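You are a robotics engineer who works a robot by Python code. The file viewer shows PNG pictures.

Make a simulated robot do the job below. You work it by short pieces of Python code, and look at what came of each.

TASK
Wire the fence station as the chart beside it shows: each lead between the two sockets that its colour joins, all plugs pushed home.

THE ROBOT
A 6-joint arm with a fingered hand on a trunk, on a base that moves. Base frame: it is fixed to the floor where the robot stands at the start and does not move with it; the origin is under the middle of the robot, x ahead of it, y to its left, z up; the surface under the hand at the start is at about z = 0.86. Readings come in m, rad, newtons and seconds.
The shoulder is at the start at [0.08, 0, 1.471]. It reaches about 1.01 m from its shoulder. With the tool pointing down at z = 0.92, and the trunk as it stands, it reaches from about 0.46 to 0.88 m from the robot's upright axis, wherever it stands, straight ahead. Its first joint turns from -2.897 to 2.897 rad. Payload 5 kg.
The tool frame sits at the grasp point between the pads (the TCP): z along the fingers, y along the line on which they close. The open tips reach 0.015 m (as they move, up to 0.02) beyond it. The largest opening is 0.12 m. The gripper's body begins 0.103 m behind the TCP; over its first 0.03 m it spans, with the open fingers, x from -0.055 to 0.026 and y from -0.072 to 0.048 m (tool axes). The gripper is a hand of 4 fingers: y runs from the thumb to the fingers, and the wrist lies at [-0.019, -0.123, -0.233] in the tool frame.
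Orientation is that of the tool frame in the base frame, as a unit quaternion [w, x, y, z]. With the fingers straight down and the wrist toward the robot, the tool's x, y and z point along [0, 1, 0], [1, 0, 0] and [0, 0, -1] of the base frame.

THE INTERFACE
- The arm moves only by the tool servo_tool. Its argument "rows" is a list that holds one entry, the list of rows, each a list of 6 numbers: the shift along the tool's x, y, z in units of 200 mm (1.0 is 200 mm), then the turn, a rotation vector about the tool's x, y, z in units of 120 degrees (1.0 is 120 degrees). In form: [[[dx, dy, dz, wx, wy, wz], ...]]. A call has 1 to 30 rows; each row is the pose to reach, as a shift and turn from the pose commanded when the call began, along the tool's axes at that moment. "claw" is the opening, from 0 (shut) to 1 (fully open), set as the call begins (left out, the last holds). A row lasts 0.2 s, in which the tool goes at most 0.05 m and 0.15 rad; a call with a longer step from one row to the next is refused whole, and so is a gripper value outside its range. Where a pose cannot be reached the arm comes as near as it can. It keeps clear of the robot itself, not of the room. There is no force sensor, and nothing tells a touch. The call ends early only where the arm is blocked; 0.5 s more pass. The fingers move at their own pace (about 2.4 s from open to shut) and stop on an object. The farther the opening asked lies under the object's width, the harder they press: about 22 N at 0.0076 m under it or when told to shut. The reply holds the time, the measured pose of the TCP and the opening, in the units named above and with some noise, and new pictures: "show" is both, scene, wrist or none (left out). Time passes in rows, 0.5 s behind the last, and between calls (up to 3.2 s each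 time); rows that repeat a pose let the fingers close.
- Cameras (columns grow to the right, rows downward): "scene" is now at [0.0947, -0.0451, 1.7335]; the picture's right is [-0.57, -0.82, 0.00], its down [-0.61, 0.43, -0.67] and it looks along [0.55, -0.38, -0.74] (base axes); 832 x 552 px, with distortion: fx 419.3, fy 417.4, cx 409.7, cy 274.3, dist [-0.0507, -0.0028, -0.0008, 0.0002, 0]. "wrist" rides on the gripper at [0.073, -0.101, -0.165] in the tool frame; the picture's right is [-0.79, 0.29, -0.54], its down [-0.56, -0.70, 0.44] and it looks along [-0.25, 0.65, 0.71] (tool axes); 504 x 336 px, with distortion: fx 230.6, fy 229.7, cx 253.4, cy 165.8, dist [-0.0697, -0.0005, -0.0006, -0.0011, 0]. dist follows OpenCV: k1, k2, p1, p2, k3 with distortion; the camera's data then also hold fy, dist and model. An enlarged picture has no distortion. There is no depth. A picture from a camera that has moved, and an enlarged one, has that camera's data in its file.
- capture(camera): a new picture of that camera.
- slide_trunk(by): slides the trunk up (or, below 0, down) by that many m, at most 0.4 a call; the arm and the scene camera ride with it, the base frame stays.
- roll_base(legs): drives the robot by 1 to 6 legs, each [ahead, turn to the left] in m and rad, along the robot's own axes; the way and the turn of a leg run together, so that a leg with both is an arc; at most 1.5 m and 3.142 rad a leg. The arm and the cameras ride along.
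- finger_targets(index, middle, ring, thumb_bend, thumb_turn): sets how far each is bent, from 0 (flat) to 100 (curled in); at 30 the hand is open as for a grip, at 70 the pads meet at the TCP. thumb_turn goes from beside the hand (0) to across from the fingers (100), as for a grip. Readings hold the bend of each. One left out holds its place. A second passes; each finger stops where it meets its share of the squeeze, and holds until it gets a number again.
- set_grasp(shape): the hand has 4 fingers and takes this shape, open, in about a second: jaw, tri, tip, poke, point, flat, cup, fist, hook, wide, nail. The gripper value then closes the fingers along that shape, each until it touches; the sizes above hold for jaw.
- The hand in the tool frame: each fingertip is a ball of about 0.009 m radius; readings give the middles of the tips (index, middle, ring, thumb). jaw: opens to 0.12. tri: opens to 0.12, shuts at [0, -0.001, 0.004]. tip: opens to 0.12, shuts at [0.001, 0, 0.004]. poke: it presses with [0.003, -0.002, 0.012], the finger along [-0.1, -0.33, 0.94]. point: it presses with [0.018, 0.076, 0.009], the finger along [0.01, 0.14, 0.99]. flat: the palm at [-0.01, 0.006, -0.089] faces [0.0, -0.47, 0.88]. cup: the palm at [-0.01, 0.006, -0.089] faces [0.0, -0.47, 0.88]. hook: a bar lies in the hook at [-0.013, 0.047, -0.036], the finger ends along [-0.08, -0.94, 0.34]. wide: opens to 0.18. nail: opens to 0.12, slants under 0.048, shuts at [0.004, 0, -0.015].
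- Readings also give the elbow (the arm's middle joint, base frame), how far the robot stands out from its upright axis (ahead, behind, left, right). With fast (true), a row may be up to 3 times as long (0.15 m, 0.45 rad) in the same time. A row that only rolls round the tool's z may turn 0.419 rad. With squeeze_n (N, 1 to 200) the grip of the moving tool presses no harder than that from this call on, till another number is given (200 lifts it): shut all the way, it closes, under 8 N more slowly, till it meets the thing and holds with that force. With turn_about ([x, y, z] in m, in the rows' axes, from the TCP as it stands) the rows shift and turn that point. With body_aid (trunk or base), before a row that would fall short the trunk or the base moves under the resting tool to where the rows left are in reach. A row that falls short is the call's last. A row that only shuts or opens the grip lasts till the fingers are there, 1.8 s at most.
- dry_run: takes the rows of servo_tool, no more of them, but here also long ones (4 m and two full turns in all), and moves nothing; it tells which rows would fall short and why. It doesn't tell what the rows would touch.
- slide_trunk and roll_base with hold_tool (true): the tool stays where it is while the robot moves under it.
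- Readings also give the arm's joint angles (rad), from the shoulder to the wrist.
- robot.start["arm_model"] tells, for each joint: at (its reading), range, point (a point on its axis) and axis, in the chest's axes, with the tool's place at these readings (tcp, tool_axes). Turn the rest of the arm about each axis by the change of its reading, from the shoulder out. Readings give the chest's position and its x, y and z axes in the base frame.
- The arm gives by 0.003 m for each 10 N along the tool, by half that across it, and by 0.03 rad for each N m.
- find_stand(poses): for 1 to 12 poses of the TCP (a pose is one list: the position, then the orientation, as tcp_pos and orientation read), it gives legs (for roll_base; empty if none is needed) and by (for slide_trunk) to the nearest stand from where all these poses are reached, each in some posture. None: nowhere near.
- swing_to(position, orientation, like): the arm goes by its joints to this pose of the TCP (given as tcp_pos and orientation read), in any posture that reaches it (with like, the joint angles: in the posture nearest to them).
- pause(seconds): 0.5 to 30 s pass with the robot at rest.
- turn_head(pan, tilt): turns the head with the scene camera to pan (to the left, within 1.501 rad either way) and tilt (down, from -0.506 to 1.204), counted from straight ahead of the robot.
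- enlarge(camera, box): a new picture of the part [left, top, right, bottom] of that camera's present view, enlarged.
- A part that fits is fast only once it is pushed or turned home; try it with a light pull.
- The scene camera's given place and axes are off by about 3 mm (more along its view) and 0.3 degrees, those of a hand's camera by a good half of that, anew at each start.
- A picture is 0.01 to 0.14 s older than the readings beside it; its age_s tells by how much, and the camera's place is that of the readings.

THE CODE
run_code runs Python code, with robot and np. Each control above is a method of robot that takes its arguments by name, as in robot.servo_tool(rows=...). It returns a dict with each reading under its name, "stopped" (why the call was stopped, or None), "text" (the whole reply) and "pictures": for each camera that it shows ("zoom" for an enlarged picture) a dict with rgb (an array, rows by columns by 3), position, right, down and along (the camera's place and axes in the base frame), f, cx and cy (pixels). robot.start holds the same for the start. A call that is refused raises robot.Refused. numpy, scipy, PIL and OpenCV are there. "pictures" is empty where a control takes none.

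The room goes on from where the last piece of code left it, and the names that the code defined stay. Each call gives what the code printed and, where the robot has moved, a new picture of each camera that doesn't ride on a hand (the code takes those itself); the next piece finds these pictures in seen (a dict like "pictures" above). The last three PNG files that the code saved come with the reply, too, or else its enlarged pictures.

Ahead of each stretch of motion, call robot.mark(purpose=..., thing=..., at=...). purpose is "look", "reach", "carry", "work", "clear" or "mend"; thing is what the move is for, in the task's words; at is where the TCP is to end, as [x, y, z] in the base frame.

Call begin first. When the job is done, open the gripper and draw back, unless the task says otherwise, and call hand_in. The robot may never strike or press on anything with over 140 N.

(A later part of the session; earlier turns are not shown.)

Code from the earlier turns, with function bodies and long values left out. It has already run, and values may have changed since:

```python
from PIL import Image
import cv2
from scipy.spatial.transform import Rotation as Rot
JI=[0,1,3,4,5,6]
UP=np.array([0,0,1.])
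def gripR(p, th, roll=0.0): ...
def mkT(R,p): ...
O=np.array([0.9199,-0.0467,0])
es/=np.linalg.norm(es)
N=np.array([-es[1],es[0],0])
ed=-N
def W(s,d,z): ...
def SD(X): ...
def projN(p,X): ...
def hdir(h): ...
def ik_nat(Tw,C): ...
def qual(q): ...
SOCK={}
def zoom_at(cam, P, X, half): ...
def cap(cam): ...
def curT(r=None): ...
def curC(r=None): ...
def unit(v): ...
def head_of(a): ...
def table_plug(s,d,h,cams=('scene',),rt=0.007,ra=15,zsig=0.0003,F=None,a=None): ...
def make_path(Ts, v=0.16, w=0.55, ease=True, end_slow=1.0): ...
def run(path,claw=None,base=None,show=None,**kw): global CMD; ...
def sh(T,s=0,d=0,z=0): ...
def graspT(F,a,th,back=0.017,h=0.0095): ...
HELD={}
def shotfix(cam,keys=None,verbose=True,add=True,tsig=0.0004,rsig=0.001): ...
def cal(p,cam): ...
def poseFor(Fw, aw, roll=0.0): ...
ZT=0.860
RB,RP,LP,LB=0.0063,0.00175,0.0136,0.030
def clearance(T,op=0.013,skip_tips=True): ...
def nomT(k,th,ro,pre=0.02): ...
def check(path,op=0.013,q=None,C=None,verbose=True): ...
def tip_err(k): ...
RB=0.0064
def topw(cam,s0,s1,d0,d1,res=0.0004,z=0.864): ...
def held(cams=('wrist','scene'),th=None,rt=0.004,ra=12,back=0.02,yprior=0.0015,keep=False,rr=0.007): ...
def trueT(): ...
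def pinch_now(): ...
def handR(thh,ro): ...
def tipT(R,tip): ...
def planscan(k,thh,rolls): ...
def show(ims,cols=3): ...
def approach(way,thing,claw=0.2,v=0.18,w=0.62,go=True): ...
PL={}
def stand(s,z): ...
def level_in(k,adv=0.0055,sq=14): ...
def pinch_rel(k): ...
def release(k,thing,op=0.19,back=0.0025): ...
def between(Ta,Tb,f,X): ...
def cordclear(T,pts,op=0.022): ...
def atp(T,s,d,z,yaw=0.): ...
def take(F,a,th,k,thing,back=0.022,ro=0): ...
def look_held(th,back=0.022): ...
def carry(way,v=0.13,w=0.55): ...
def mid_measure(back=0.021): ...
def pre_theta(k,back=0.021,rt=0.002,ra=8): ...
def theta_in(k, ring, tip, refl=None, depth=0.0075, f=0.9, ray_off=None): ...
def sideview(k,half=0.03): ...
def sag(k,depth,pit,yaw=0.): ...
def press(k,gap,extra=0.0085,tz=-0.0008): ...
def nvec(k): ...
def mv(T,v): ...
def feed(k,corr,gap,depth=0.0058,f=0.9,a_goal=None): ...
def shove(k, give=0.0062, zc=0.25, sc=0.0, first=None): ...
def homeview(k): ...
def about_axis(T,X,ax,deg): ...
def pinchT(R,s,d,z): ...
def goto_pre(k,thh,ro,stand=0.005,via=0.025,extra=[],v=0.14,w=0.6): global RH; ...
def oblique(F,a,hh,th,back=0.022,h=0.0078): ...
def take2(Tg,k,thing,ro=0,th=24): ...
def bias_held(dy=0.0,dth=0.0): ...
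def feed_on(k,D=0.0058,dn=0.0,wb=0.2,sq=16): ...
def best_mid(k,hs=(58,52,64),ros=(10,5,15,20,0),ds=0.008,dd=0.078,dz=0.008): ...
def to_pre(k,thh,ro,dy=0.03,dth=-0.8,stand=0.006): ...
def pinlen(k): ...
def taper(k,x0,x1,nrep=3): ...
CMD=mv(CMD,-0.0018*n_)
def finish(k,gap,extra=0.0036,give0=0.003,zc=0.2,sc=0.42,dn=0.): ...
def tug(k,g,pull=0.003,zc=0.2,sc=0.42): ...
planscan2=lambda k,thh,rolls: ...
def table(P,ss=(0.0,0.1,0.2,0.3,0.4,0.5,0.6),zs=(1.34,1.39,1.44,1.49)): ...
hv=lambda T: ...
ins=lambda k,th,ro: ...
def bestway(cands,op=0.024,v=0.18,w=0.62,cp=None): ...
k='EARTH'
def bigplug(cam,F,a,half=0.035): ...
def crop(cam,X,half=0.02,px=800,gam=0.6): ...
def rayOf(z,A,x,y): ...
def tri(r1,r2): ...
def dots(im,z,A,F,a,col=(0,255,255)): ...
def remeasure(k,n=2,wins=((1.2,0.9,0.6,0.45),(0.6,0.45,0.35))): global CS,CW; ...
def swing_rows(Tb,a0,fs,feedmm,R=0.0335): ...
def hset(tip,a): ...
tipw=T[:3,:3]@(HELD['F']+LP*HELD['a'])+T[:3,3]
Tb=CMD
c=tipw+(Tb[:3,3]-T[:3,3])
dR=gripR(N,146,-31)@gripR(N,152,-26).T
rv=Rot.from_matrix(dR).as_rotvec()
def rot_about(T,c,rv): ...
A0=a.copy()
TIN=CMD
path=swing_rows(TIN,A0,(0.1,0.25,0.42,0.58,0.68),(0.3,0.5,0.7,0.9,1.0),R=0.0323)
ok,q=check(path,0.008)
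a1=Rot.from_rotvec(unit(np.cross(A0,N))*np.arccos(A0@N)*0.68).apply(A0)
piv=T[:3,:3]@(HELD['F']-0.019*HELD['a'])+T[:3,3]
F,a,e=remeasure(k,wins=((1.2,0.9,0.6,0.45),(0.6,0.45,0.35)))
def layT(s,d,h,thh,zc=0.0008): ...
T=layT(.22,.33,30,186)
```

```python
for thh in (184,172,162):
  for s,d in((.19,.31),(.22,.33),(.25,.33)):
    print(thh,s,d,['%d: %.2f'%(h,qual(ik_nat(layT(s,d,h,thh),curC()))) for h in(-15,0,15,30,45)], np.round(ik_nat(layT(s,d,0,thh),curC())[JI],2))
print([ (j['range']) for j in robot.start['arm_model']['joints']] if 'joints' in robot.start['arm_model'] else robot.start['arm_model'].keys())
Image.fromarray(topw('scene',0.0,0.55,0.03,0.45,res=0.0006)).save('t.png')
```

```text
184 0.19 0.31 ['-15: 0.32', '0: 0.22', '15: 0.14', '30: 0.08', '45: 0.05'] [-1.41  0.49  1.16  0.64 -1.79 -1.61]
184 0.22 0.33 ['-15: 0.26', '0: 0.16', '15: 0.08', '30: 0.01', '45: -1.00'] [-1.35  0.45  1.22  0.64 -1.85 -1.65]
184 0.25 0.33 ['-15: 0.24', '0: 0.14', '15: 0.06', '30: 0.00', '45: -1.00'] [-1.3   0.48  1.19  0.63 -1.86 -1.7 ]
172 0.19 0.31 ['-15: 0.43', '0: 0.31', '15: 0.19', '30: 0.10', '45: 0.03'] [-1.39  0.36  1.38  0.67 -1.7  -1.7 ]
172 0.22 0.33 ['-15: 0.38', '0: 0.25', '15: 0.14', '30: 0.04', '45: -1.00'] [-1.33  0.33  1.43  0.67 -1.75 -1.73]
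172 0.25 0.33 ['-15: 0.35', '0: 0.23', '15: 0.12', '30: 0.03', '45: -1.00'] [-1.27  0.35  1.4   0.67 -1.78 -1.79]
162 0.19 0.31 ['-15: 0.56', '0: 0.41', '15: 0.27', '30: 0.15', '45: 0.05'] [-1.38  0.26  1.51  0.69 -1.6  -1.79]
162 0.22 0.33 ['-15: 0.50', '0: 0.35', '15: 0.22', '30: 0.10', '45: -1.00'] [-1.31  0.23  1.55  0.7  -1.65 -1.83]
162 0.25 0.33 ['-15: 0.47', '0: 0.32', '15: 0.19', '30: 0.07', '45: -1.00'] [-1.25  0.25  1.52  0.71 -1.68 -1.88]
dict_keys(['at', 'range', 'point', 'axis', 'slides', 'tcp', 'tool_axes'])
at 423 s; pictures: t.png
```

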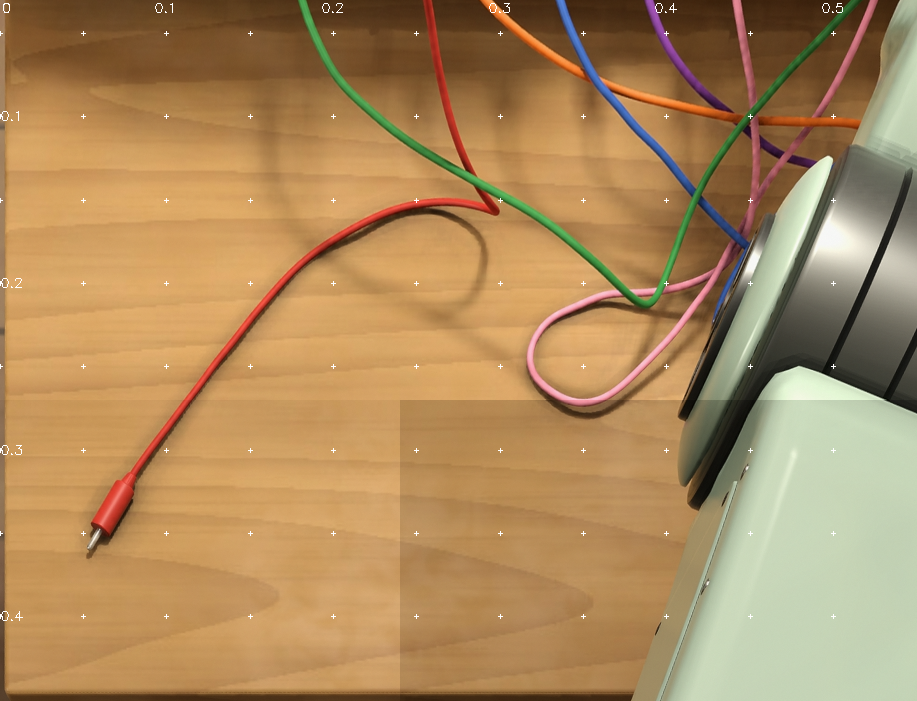

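```python
TL=layT(.21,.315,10,180,zc=0.0022);T=trueT()
way=[T,sh(T,d=0.03,s=-0.004),between(T,TL,0.3,W(.41,.23,1.06)),between(T,TL,0.75,W(.29,.32,.93)),sh(TL,z=0.018,s=0.008),TL]
path=make_path(way,v=0.13,w=0.55,end_slow=1.6);ok,q=check(path,0.008)
robot.mark(purpose='mend',thing='green lead, second plug: lay down to grip anew',at=TL[:3,3].tolist())
if ok:
    run(path,base=T);T=trueT();F=T[:3,:3]@HELD['F']+T[:3,3];a=T[:3,:3]@HELD['a'];print(SD(F),SD(F-0.03*a),head_of(a))
    shotfix('scene',add=False,verbose=False)
    CW=crop('wrist',F-0.014*a,0.035);CS=crop('scene',F-0.024*a,0.09);show([dots(*CW,F,a),dots(*CS,F,a)],2)
```

```text
rows 23 ik err 0.0168 margin 0.00 elbow 0.97 step 0.13 forearm 0.166 q [-1.38  0.5   1.15  0.63 -1.85 -1.82] {'table': (0.0145, 2, 22), 'board': (0.0594, 7, 0), 'box': (0.0134, 7, 0), 'plug': (0.0178, 11, 0)}
at 423 s; pictures: none, as the robot has not moved
```

```python
def RT(h,thh,ro,X): return mkT(gripR(hdir(h),thh,ro),X)
TL=layT(.205,.31,5,178,zc=0.0026);T=trueT()
c=[[T,sh(T,d=0.025,s=-0.004,z=-0.004),RT(h1,150,ro1,W(.41,d1,z1)),RT(h2,th2,-8,W(.29,.30,z2)),sh(TL,z=0.016,s=0.008),TL] for h1,ro1,d1,z1,h2,th2,z2 in((-5,-25,.2,1.03,-5,160,.92),(-15,-25,.2,1.02,-12,160,.915),(-25,-20,.2,1.02,-20,160,.915))]
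o=bestway(c,v=0.13,w=0.55);way=c[int(np.argmax([x[0] for x in o]))]
path=make_path(way,v=0.13,w=0.55,end_slow=1.6);ok,q=check(path,0.008)
robot.mark(purpose='mend',thing='green lead, second plug: lay down to grip anew',at=TL[:3,3].tolist())
if ok and max(x[0] for x in o)>0.05:
    run(path,base=T);T=trueT();F=T[:3,:3]@HELD['F']+T[:3,3];a=T[:3,:3]@HELD['a'];print(SD(F),SD(F-0.03*a),head_of(a))
    shotfix('scene',add=False,verbose=False)
    CW=crop('wrist',F-0.014*a,0.035);CS=crop('scene',F-0.024*a,0.09);show([dots(*CW,F,a),dots(*CS,F,a)],2)
```

```text
[(np.float64(0.157), 22, None), (np.float64(0.163), 23, None), (np.float64(0.165), 24, None)]
rows 25 ik err 0.0001 margin 0.16 elbow 0.96 step 0.13 forearm 0.167 q [-1.38  0.46  1.22  0.65 -1.8  -1.75] {'table': (0.0148, 2, 24), 'board': (0.0591, 7, 0), 'box': (0.0131, 7, 0), 'plug': (0.0176, 11, 0)}
t 428.3 stop None tcp [0.2033 0.3085 0.8623] open 0.0057 q [-1.386, 0.456, 0.0, 1.229, 0.641, -1.799, -1.744]
  off cmd (s,d,z mm) [-3.5  1.6 -1.1] rot mrad [ 5.7  0.5 -1.3] tips [0.0045, 0.0112, -0.014] [0.0034, -0.0135, -0.0159] bend [74.0, 100.0, 100.0, 48.0, 100.0]
[0.2016 0.2923 0.8706] [0.2057 0.3214 0.8645] 8.065475436979915
at 428 s; pictures: scene, v121.png
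```

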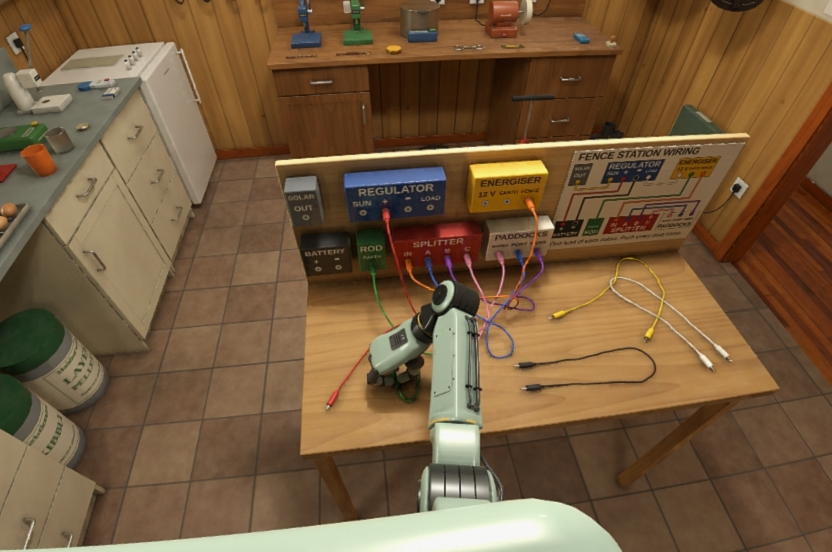

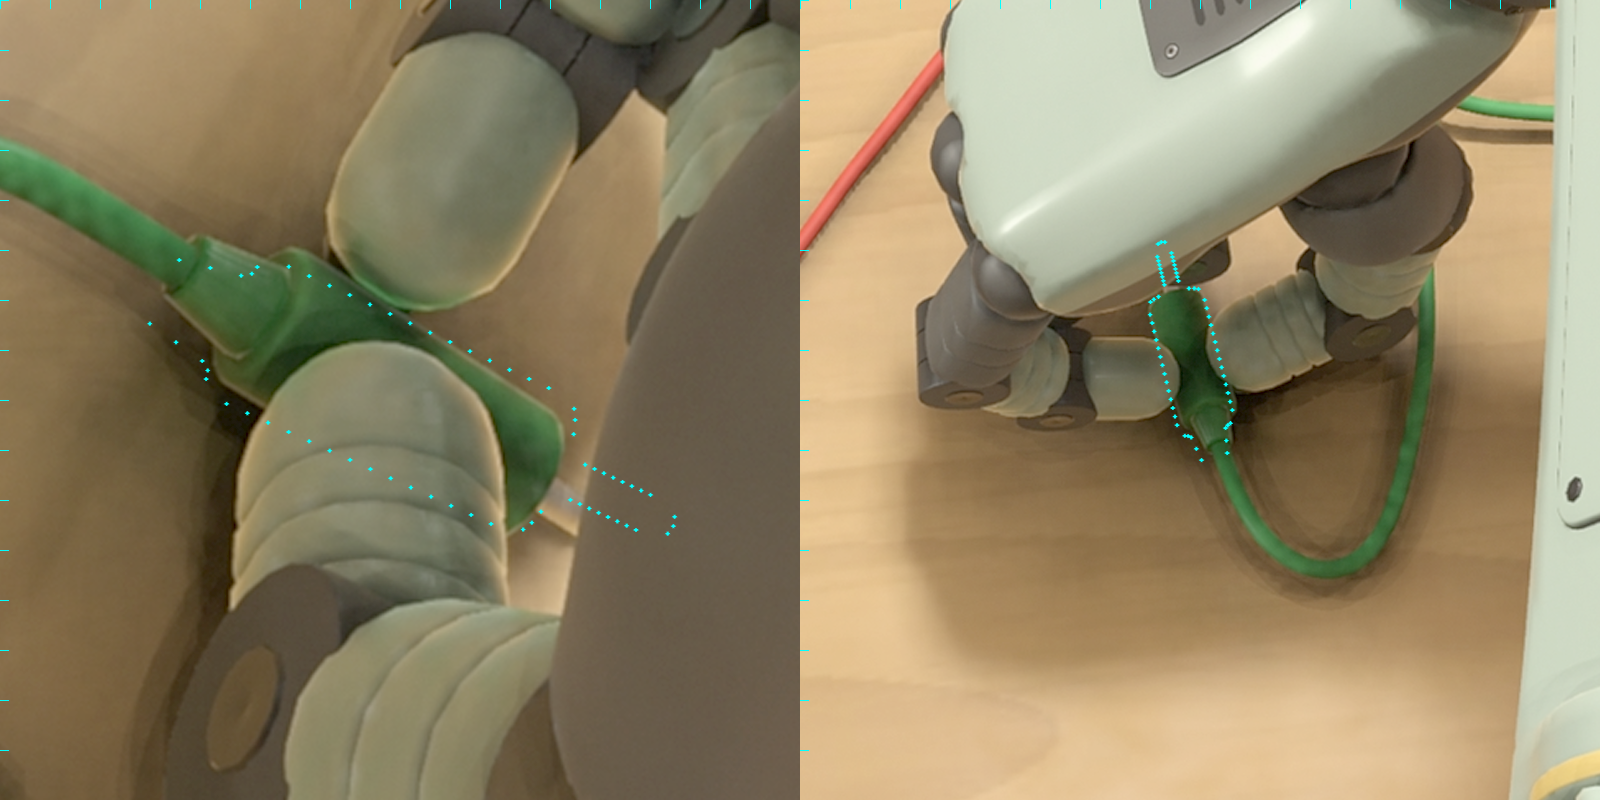

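```python
Tb=CMD;r=run([Tb]*3,base=CMD,claw=0.195)
T=trueT();Ta=graspT(W(.2,.29,ZT),hdir(125),15);Ta=sh(Ta,z=0.05,s=0.01)
path=make_path([T,sh(T,z=0.022),Ta],v=0.16,w=0.7);ok,q=check(path,0.024)
if ok:
    run(path,base=T);shotfix('scene',add=False,verbose=False)
    Image.fromarray(topw('scene',0.05,0.4,0.18,0.45,res=0.0004)).save('t.png');Image.fromarray(topw('wrist',0.1,0.35,0.2,0.42,res=0.0004)).save('t2.png')
```

```text
t 430.2 stop None tcp [0.2034 0.3084 0.8622] open 0.0231 q [-1.386, 0.456, 0.0, 1.229, 0.641, -1.798, -1.744]
  off cmd (s,d,z mm) [-3.3  1.4 -1.2] rot mrad [5.9 2.5 0.7] tips [0.0046, 0.0206, -0.0139] [0.001, -0.0221, -0.0159] bend [72.0, 93.0, 95.0, 48.0, 100.0]
rows 12 ik err 0.0000 margin 0.16 elbow 1.23 step 0.12 forearm 0.169 q [-1.3   0.35  1.47  0.64 -1.55 -0.72] {'table': (0.018, 2, 0), 'board': (0.1985, 9, 11), 'box': (0.1525, 9, 11), 'plug': (0.1123, 9, 11)}
t 432.9 stop None tcp [0.2225 0.2821 0.9023] open 0.0231 q [-1.302, 0.349, 0.0, 1.473, 0.646, -1.548, -0.716]
  off cmd (s,d,z mm) [-1.2  0.5 -0.5] rot mrad [-2.8  8.1 -1.7] tips [0.0046, 0.0206, -0.0139] [0.001, -0.0221, -0.0159] bend [72.0, 93.0, 95.0, 48.0, 100.0]
at 433 s; pictures: scene, t.png, t2.png
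```

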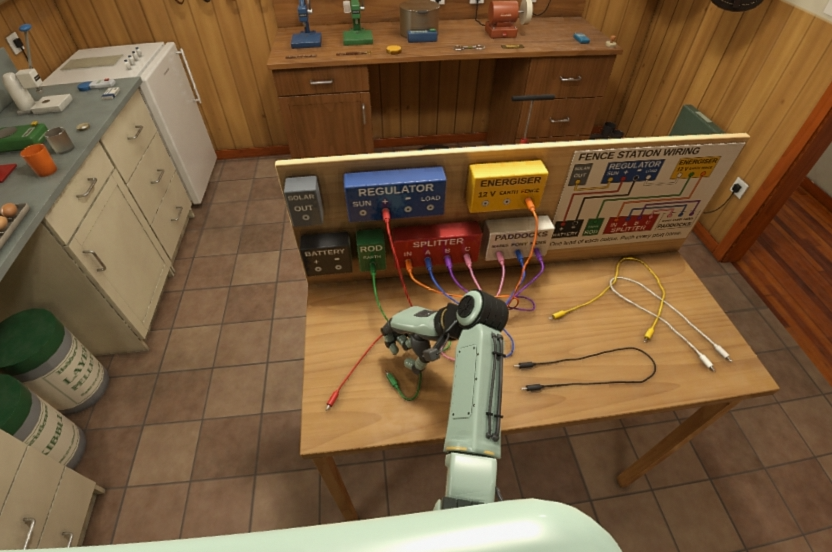

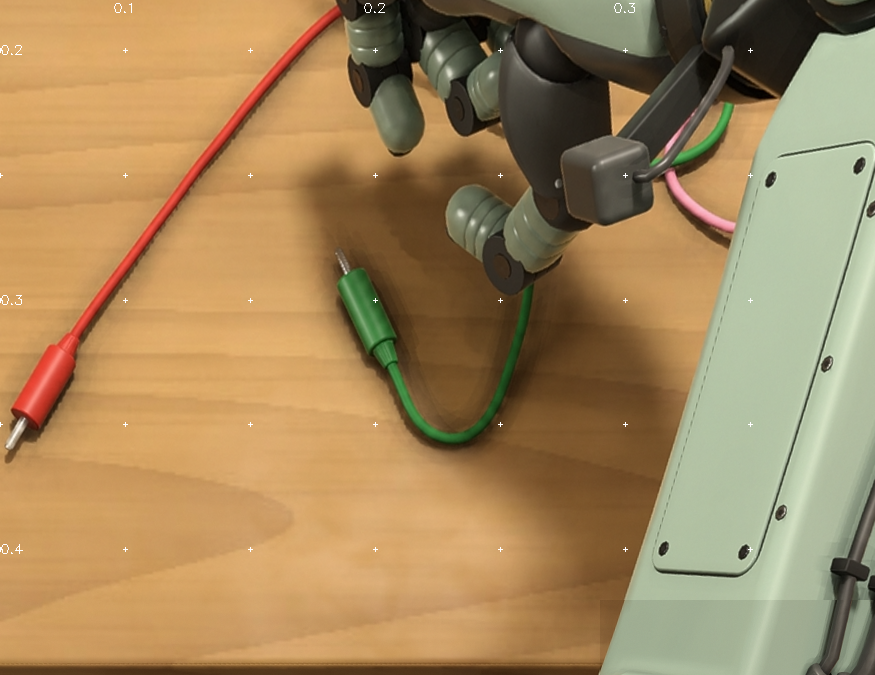

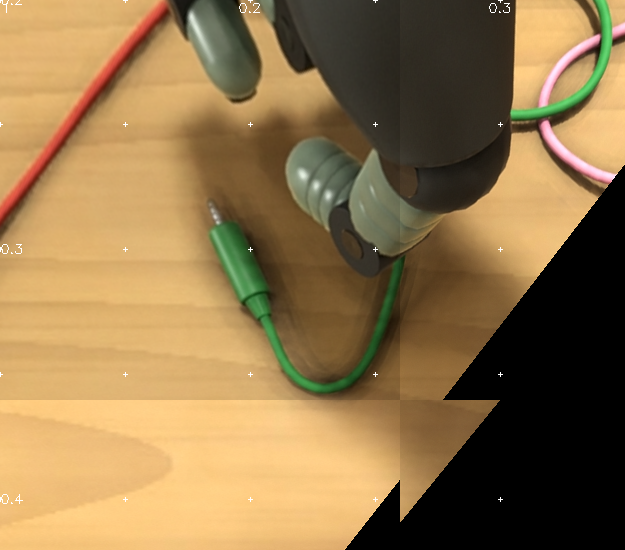

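```python
F,a,ims=table_plug(.197,.306,26);PL['G2']=(F,a)
Th=sh(graspT(F,a,24,0.023,0.0078),z=0.03);T=trueT()
ok=approach([T,Th],'green lead, second plug',claw=0.195,w=0.7)
if ok: F2,a2,ims=table_plug(0,0,0,cams=('wrist',),rt=0.004,ra=8,F=F,a=a);show(ims,2)
```

```text
plug mid [0.1967 0.3065 0.8664] head 25.1 pitch -0.2 score 23.1 ['27:0.14 16:-0.20 3:0.14 6:-0.01 3:-0.06 1:-0.23']
rows 16 ik err 0.0001 margin 0.47 elbow 1.49 step 0.21 forearm 0.157 q [-1.81  0.    1.83 -0.57 -1.33  1.5 ] {'table': (0.0328, 2, 15), 'board': (0.2013, 9, 0), 'box': (0.1553, 9, 0), 'plug': (0.115, 9, 0)}
t 436.4 stop None tcp [0.1979 0.3121 0.8821] open 0.0231 q [-1.81, -0.002, 0.0, 1.827, -0.583, -1.323, 1.51]
  off cmd (s,d,z mm) [0.2 1.2 0.7] rot mrad [-11.5   3.4  -3.8] tips [0.0046, 0.0206, -0.0139] [0.001, -0.0221, -0.0159] bend [72.0, 93.0, 95.0, 48.0, 100.0]
plug mid [0.1982 0.3066 0.8665] head 25.4 pitch -0.5 score 20.7 ['21:0.01 9:0.04 4:0.04 6:0.09 1:0.16 1:-0.29']
at 436 s; pictures: scene, v122.png
```

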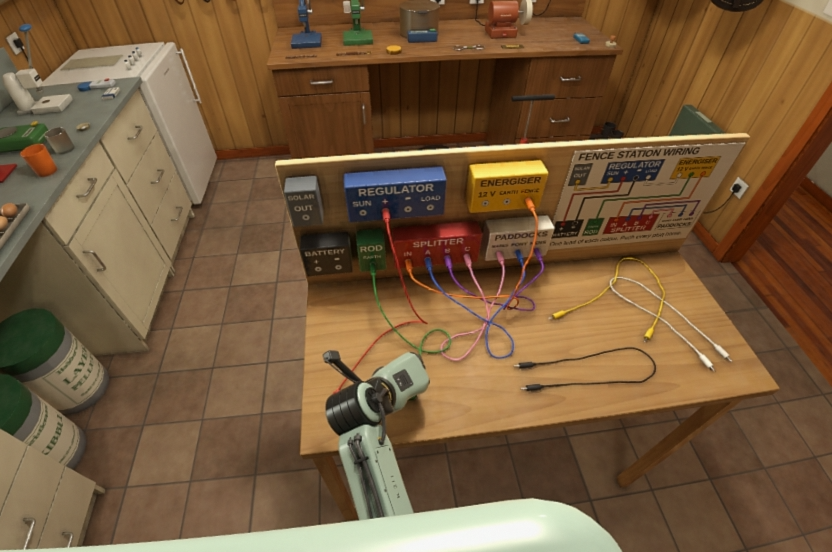

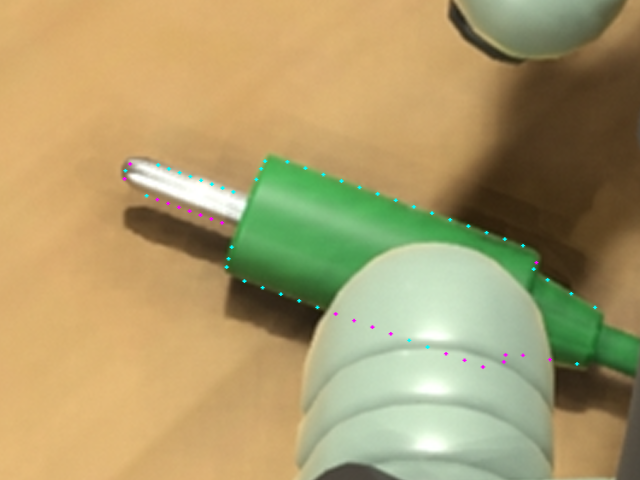

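```python
ok=take2(graspT(F2,a2,23,0.0235,0.0078),k,'green lead, second plug',ro=-18)
print(ok)
if ok:
    F,a=look_held(23,0.023);planscan(k,24,(-14,-18,-22))
```

```text
rows 4 ik err 0.0000 margin 0.68 elbow 1.74 step 0.03 forearm 0.129 q [-1.8   0.    1.74 -0.58 -1.27  1.53] {'table': (0.0028, 2, 3), 'board': (0.2818, 3, 3), 'box': (0.2375, 3, 0), 'plug': (0.2014, 3, 0)}
t 437.4 stop None tcp [0.2024 0.3114 0.8549] open 0.0236 q [-1.792, 0.0, 0.0, 1.754, -0.574, -1.271, 1.524]
  off cmd (s,d,z mm) [ 2.8 -0.3  3.5] rot mrad [-1.4  1.6  3. ] tips [0.0046, 0.0206, -0.0139] [0.0032, -0.023, -0.0173] bend [72.0, 93.0, 95.0, 48.0, 100.0]
 pinch height 11.6
t 438.5 stop None tcp [0.2014 0.3114 0.8543] open 0.009 q [-1.792, -0.002, 0.0, 1.752, -0.576, -1.269, 1.525]
  tips [0.0052, 0.0109, -0.0156] [0.0028, -0.017, -0.0179] bend [75.0, 93.0, 95.0, 48.0, 100.0]
 tips apart 28.1
t 439.5 stop None tcp [0.2038 0.3108 0.8754] open 0.0058 q [-1.792, 0.003, 0.0, 1.813, -0.565, -1.325, 1.489]
  off cmd (s,d,z mm) [ 4.3 -0.9  0. ] rot mrad [-0.8 -0.4  1.1] tips [0.0051, 0.0099, -0.0145] [0.0028, -0.0163, -0.0165] bend [75.0, 99.0, 100.0, 48.0, 100.0]
True
 held tip [35.4 -3.   1.5] a [ 0.926 -0.133  0.352] theta 20.8 front 22.0 off axis [-1.4  1.9  4.5] a.y -0.024 tips 26.4 ['20:-0.03 16:-0.12 3:0.05 6:0.01 2:0.07 3:0.01']
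24 -14 cam [0.329 0.062 1.279] {'board': (0.055, 18), 'box': (0.0149, 11), 'plug': (0.0084, 2)} ik 0.57 0.55
24 -18 cam [0.319 0.062 1.268] {'board': (0.0495, 18), 'box': (0.0149, 11), 'plug': (0.0109, 2)} ik 0.60 0.58
24 -22 cam [0.309 0.062 1.256] {'board': (0.0453, 18), 'box': (0.0149, 11), 'plug': (0.0134, 2)} ik 0.62 0.61
at 440 s; pictures: scene, v123.png
```

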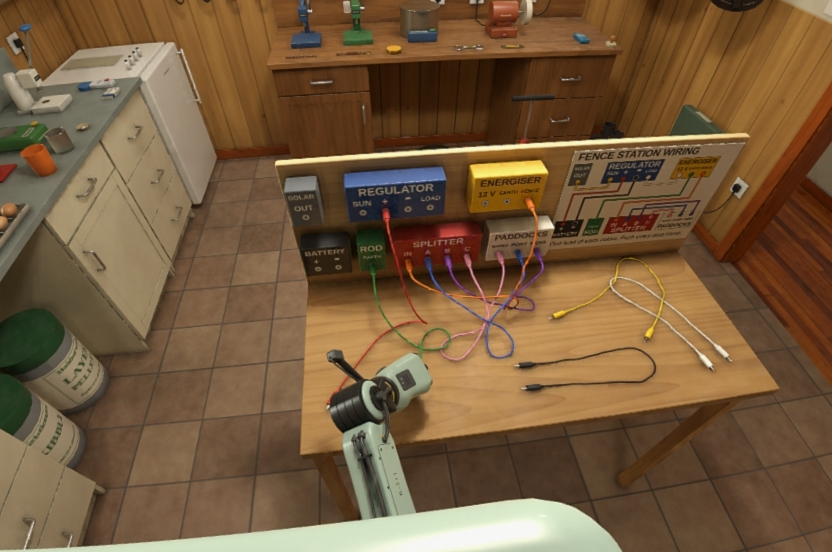

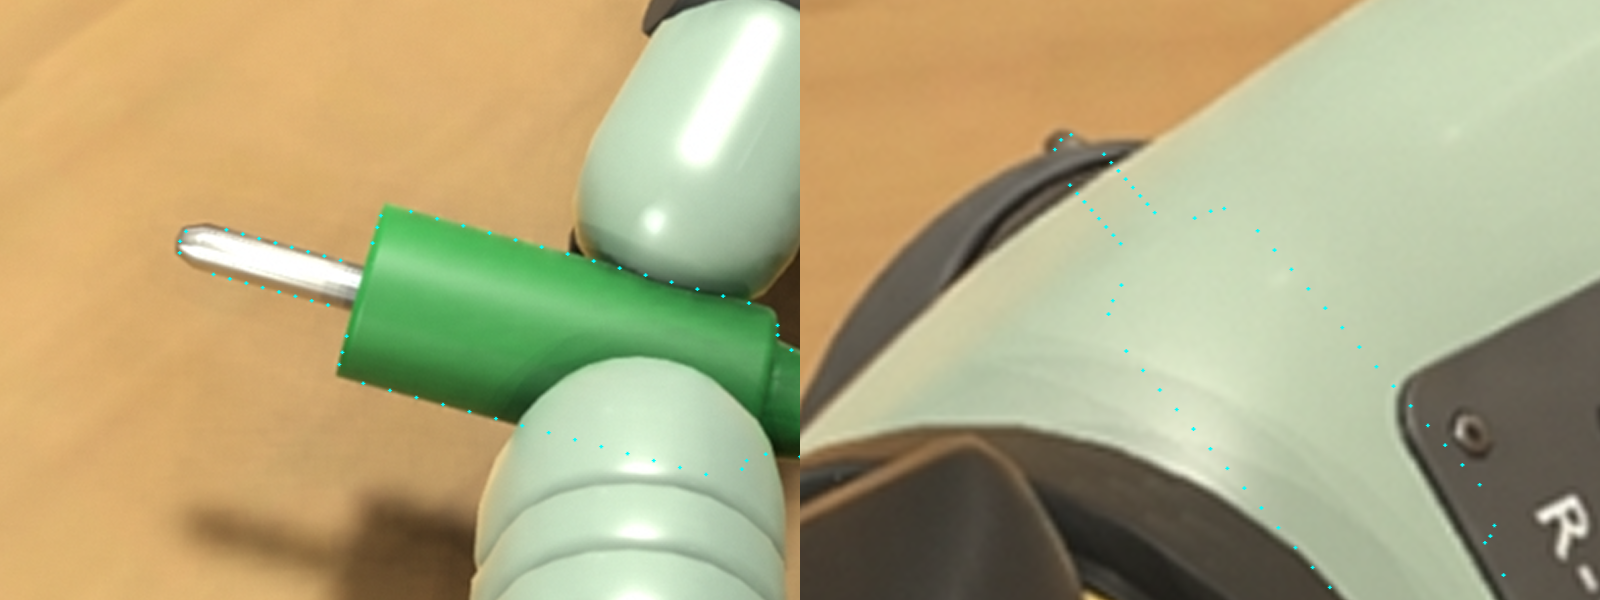

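```python
SCAM=cap('scene')['position'];Tm=best_mid(k,hs=(46,52,58),ds=-0.035,dd=0.08,dz=0.014)
def upcord(kk): s=SD(SOCK[kk])[0];return [W(s,.095,1.128),W(s,.11,1.118),W(s,.122,1.10),W(s,.13,1.075),W(s,.135,1.04)]
cp=upcord('FENCE')+upcord('R+');print(cordclear(Tm,cp,0.008))
E1=poseFor(W(.25,.285,.95),hdir(32),0);E2=poseFor(W(.375,.19,1.08),hdir(44),3)
robot.mark(purpose='carry',thing='green lead, second plug, to ENERGISER EARTH',at=nomT(k,24,-18)[:3,3].tolist())
if carry([E1,E2,Tm],v=0.12,w=0.6): F,a=mid_measure(0.022)
```

```text
mid [46.    10.     0.003 32.103  0.33 ]
0.038185924010494546
rows 20 ik err 0.0000 margin 0.33 elbow 1.46 step 0.08 forearm 0.158 q [-1.18  0.78  1.46  0.01 -1.68  0.65] {'table': (0.0315, 2, 0), 'board': (0.1011, 3, 19), 'box': (0.0551, 3, 19), 'plug': (0.0376, 3, 19)}
t 444.0 stop None tcp [0.4612 0.1443 1.1306] open 0.0056 q [-1.176, 0.785, 0.0, 1.443, 0.014, -1.663, 0.648]
  off cmd (s,d,z mm) [ 3.3 -2.2 -3. ] rot mrad [ 1.1  2.8 -5.5] tips [0.0059, 0.0099, -0.0152] [0.0034, -0.0153, -0.0167] bend [75.0, 99.0, 100.0, 48.0, 100.0]
 held tip [38.   0.3 -0.1] a [0.959 0.001 0.283] theta 16.4 front 22.8 off axis [-1.6 -0.   5.6] a.y 0.112 tips 25.4 ['14:0.03 15:0.03 2:-0.05 6:-0.07 2:-0.12 3:0.06']
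 held tip [38.3 -0.5 -1.6] a [ 0.968 -0.016  0.249] theta 14.4 front 22.6 off axis [-1.4 -0.3  5.3] ['14:-0.01 13:-0.01 4:-0.14 5:-0.12 2:-0.25 3:0.02', '3:-0.09 10:-0.03 6:-0.00 6:0.08 2:-0.01 3:-0.01']
at 444 s; pictures: scene, v124.png
```

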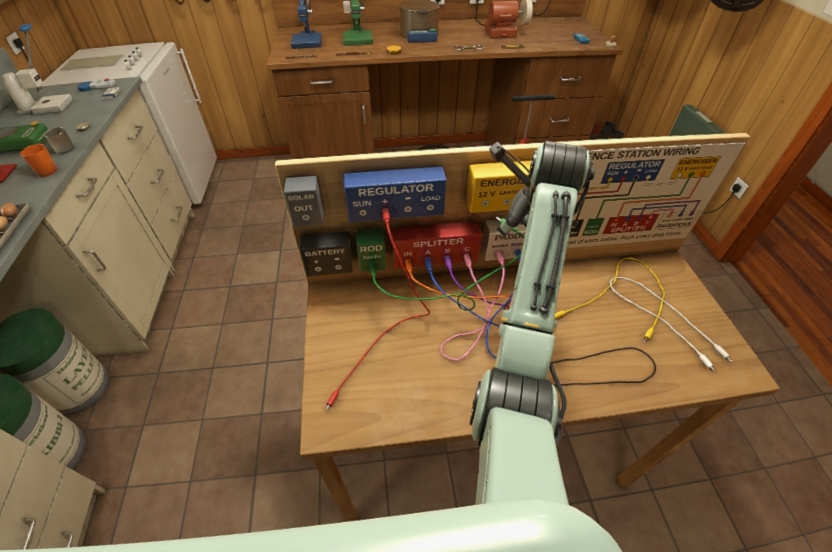

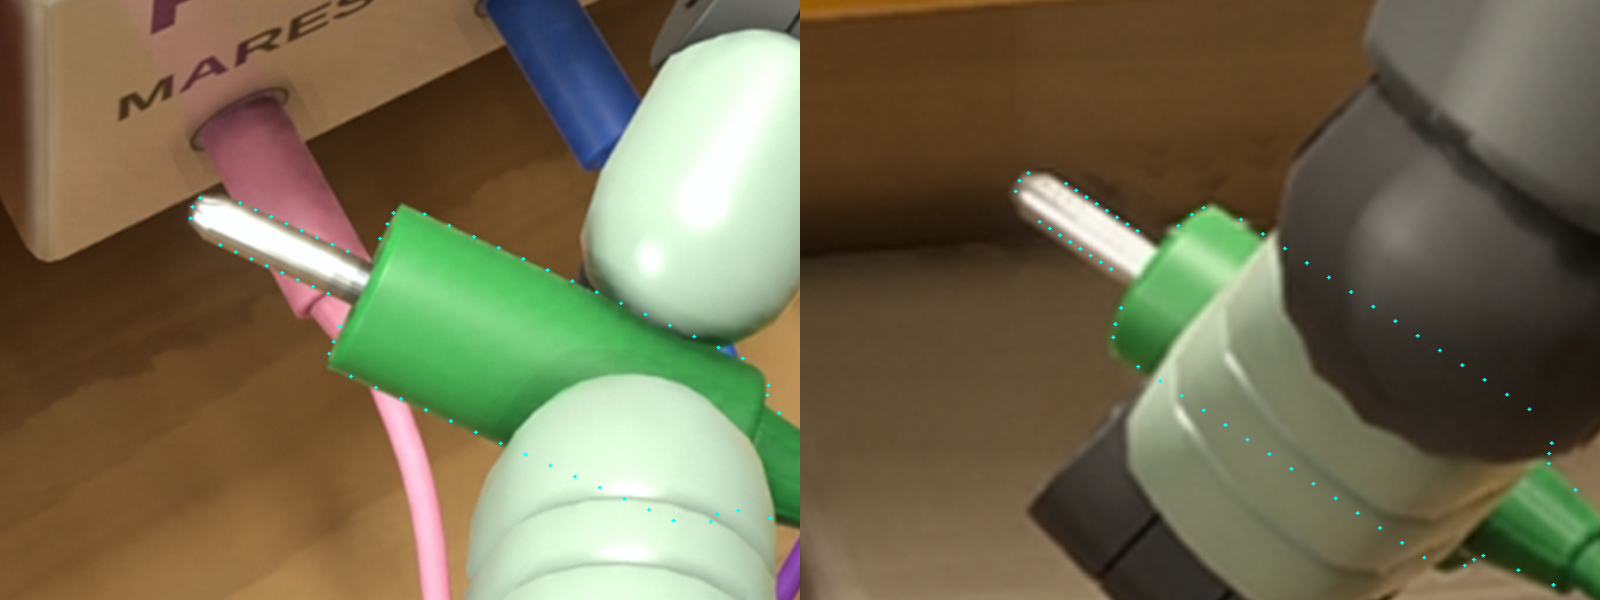

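```python
def to_pre2(k,thh,ro,dy=0.02,dth=-0.8,stand=0.0065,ds=-0.012,dz=0.01,cp=None):
    bias_held(dy,dth);c=SD(SOCK[k]);R=handR(thh,ro*0.65);R=Rot.from_rotvec(UP*np.radians(20)).as_matrix()@R
    E=tipT(R,W(c[0]+ds,c[1]+0.04,c[2]+dz))
    if cp:
        RH=handR(thh,ro);path=make_path([trueT(),E,tipT(RH,SOCK[k]-0.02*N),tipT(RH,SOCK[k]-stand*N)]);print(' cords',[float(round(cordclear(T,cp,0.008),3)) for T in path])
    return goto_pre(k,thh,ro,stand=stand,via=0.02,extra=[E])
ro=-19
ok=to_pre2(k,24,ro,dy=0.01,dth=-1.5,cp=cp)
if ok: e=pre_theta(k,0.022)
```

```text
cords [0.035, 0.036, 0.035, 0.031, 0.028, 0.026, 0.024, 0.023, 0.022, 0.019, 0.014, 0.014]
rows 12 ik err 0.0000 margin 0.36 elbow 1.20 step 0.14 forearm 0.233 q [-1.44  0.75  1.2  -0.89 -1.36  1.43] {'table': (0.2522, 11, 9), 'board': (0.0743, 18, 11), 'box': (0.0345, 0, 11), 'plug': (0.0106, 2, 11)}
t 446.7 stop None tcp [0.4898 0.0901 1.1127] open 0.004 q [-1.438, 0.754, 0.0, 1.203, -0.89, -1.36, 1.428]
  off cmd (s,d,z mm) [ 3.3 -0.6 -0.7] rot mrad [-2.9 -5.2 -1.7] tips [0.0055, 0.0097, -0.0141] [0.0038, -0.0162, -0.0157] bend [75.0, 99.0, 100.0, 48.0, 100.0]
 fix wrist ['12V'] [-0.17  0.1  -0.08  0.75  1.34 -0.1 ] rms 0.01
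 held tip [38.  -0.2 -2. ] a [0.972 0.001 0.234] theta 13.5 front 21.9 off axis [-1.1  0.   4.6] a.y 0.079 tips 26.0 ['17:-0.14 15:0.02 4:-0.02 6:0.01 0:0.00 0:0.00']
 tip - socket (s,d,z) mm [ 0.13  4.86 -2.98] axis: right -3.1 up 9.8 deg
 tipview: 25 px/mm; graze 11.2 deg; n [0.63 0.77] ray [ 0.76 -0.62]
at 447 s; pictures: scene, v125.png
```

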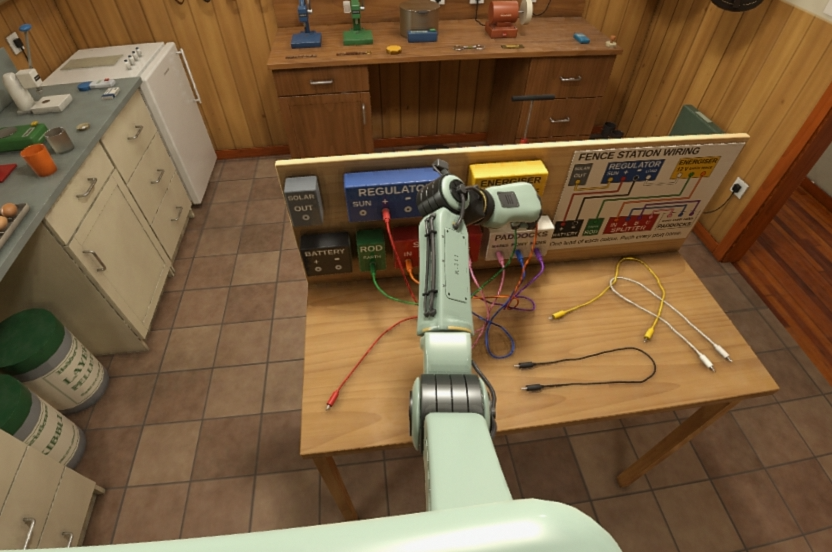

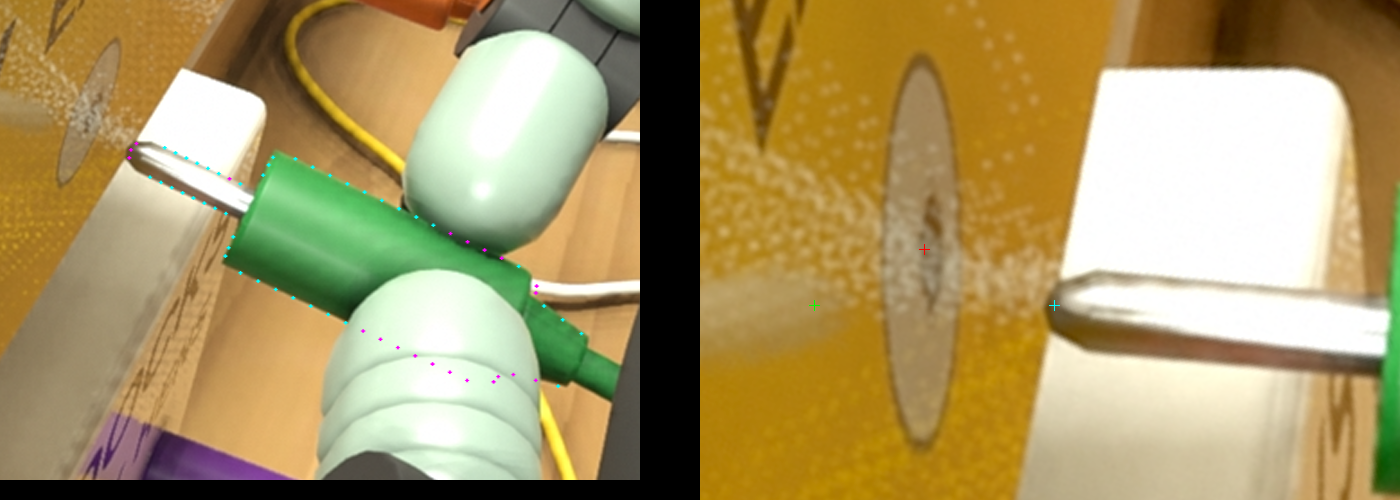

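```python
def tipview2(k,n=4):
    acc=0
    for _ in range(n):
        z=cal(zoom_at('wrist',cap('wrist'),SOCK[k],0.016),'wrist');v=unit(SOCK[k]-z['position']);nn=unit(np.cross(N,v));nn*=np.sign(nn@es)
        gx=np.arange(-0.016,0.022,0.00004);gy=np.arange(-0.010,0.010,0.00004);G=SOCK[k]+gx[None,:,None]*ed-gy[:,None,None]*nn
        u,vv,_=projN(z,G);acc=acc+cv2.remap(z['rgb'],u.astype(np.float32),vv.astype(np.float32),cv2.INTER_CUBIC).astype(np.float32)/n
    b=acc[...,2];b=cv2.GaussianBlur(b,(0,0),2);lo,hi=np.percentile(b[:,:380],2),np.percentile(b[:,:380],98);b=(np.clip((b-lo)/(hi-lo),0,1)*255).astype(np.uint8)
    return [np.clip(acc,0,255).astype(np.uint8),np.dstack([b]*3)]
show(tipview2(k),1)
for i in range(2): F,a,ims=held(('wrist',),rt=0.0,back=0.022);tip_err(k)
```

```text
held tip [36.9  2.1  1.8] a [0.97  0.003 0.243] theta 14.0 front 21.8 off axis [-2.   2.2  8.1] a.y 0.081 tips 26.0 ['15:0.00 15:0.07 4:0.09 6:-0.01 2:-0.06 0:0.00']
 tip - socket (s,d,z) mm [ 3.53  4.33 -5.94] axis: right -2.9 up 9.4 deg
 held tip [37.1  2.1  1.8] a [0.964 0.016 0.265] theta 15.4 front 22.1 off axis [-2.   1.7  7.2] a.y 0.095 tips 26.0 ['13:-0.00 15:0.07 4:0.04 6:-0.03 2:-0.06 3:0.02']
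 tip - socket (s,d,z) mm [ 3.54  4.19 -5.95] axis: right -1.7 up 8.4 deg
at 447 s; pictures: v126.png
```

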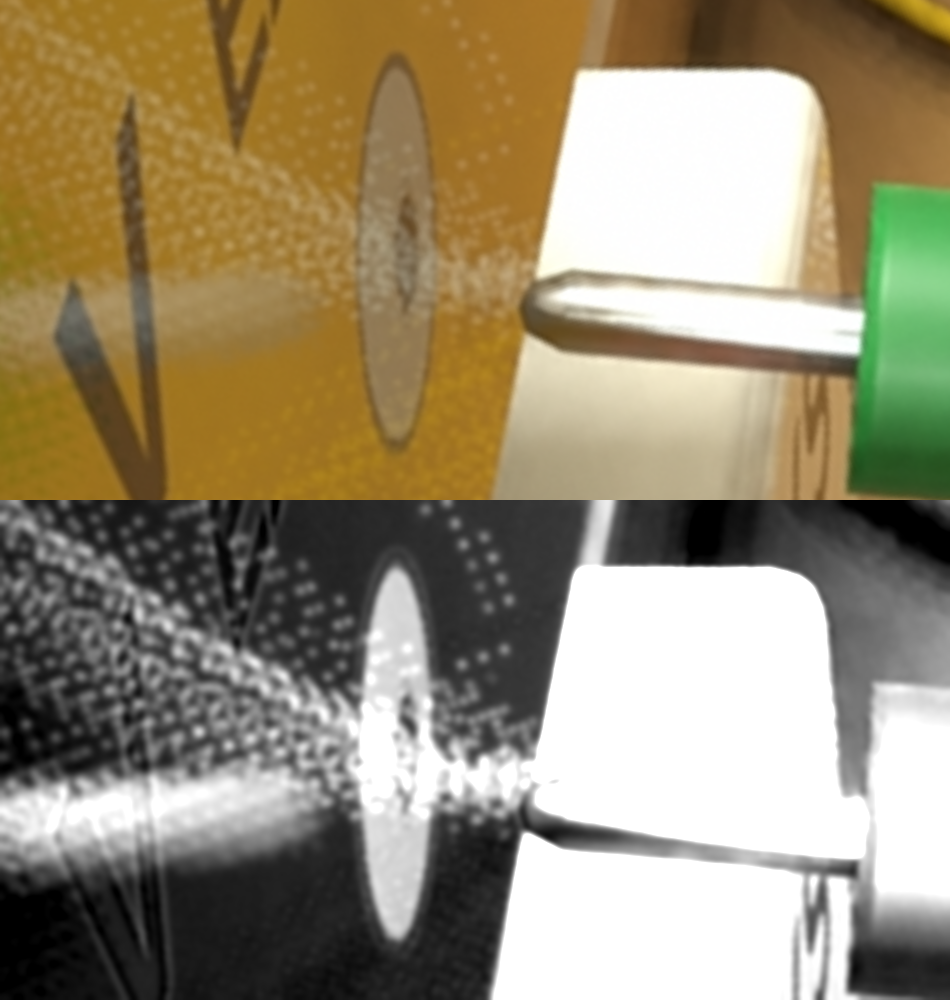

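```python
hset([37.7,0.4,-1.1],[0.966,0.015,0.258]);tip_err(k)
ok=theta_in(k,(221,251),(347,308),ray_off=0.0028,depth=0.0028,f=0.35)
show([sideview(k)],1)
```

```text
tip - socket (s,d,z) mm [ 1.01  4.79 -3.73] axis: right -1.9 up 8.8 deg
 lateral -2.28 along ray 2.80 gap 4.50
rows 5 ik err 0.0000 margin 0.61 elbow 1.13 step 0.03 forearm 0.260 q [-1.45  0.81  1.13 -0.9  -1.39  1.42] {'table': (0.2556, 11, 0), 'board': (0.06, 18, 4), 'box': (0.0271, 0, 4), 'plug': (0.0123, 2, 0)}
t 448.1 stop None tcp [0.4882 0.0844 1.1174] open 0.004 q [-1.445, 0.812, 0.0, 1.127, -0.894, -1.398, 1.41]
  off cmd (s,d,z mm) [ 2.8  0.2 -1.4] rot mrad [ 5.7 -2.5  0.6] tips [0.0055, 0.0097, -0.0141] [0.0038, -0.0162, -0.0157] bend [75.0, 99.0, 100.0, 48.0, 100.0]
at 448 s; pictures: scene, v127.png
```

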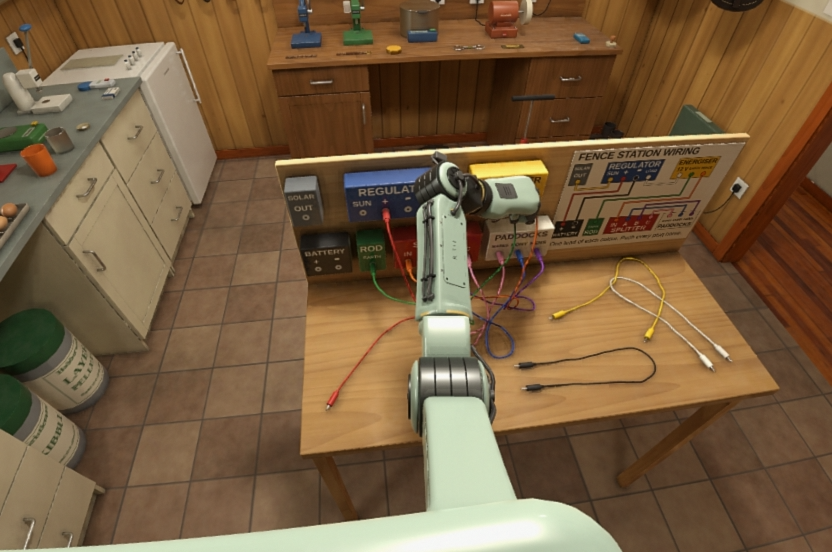

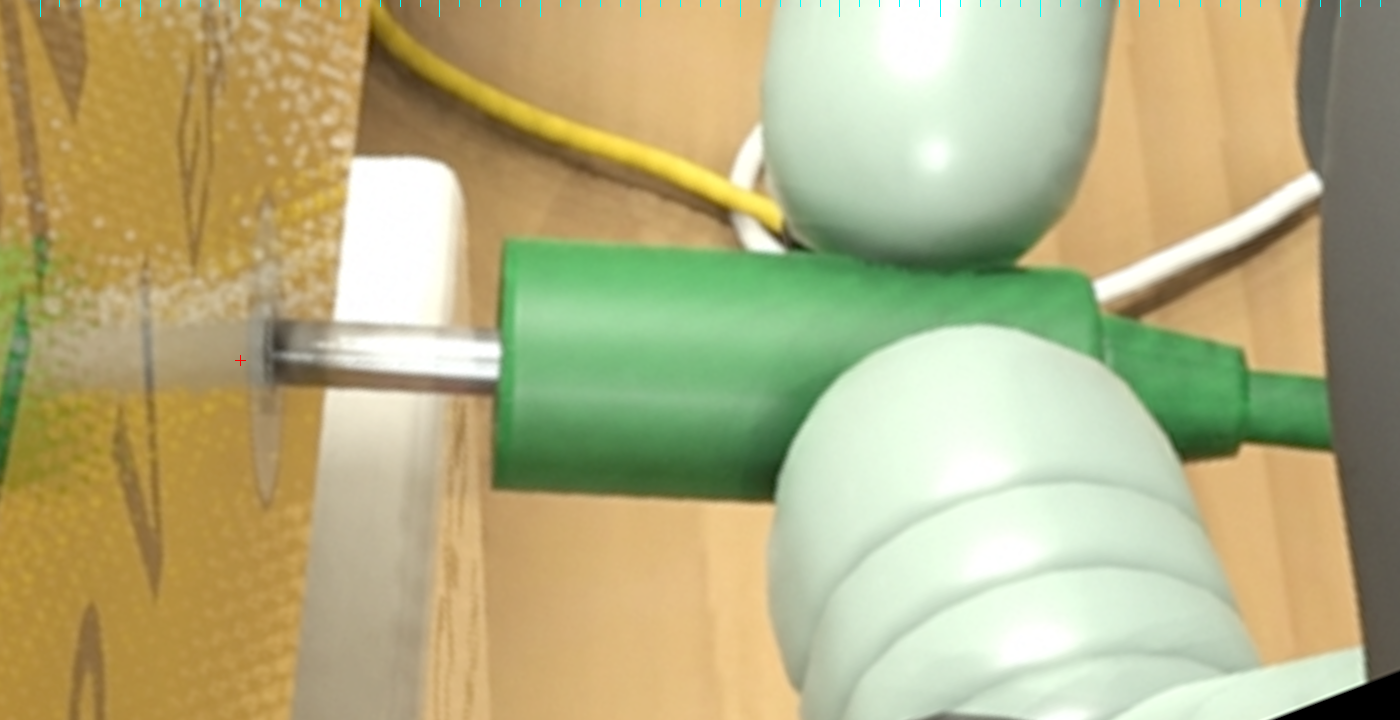

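```python
Tb=CMD
r=run([sh(Tb,d=-x*1e-3,z=z*1e-3,s=s*1e-3) for x,z,s in((1.2,0.8,0),(2.6,1.8,-0.1),(4.4,2.1,-0.3),(6.2,2.0,-0.5))],base=CMD,claw=0.0,squeeze_n=16)
print(pinch_now())
show([sideview(k)],1)
```

```text
t 449.3 stop None tcp [0.4864 0.0795 1.1198] open 0.0041 q [-1.447, 0.831, 0.0, 1.094, -0.897, -1.391, 1.422]
  off cmd (s,d,z mm) [ 1.5  1.4 -1. ] rot mrad [ 5.5 -4.5  0.2] tips [0.0055, 0.0097, -0.0141] [0.0031, -0.0153, -0.0166] bend [75.0, 100.0, 100.0, 48.0, 100.0]
(array([ 0.0043,  0.0002, -0.0153]), array([0.0951, 0.9905, 0.0991]), np.float64(0.02523905703468337))
at 449 s; pictures: scene, v128.png
```

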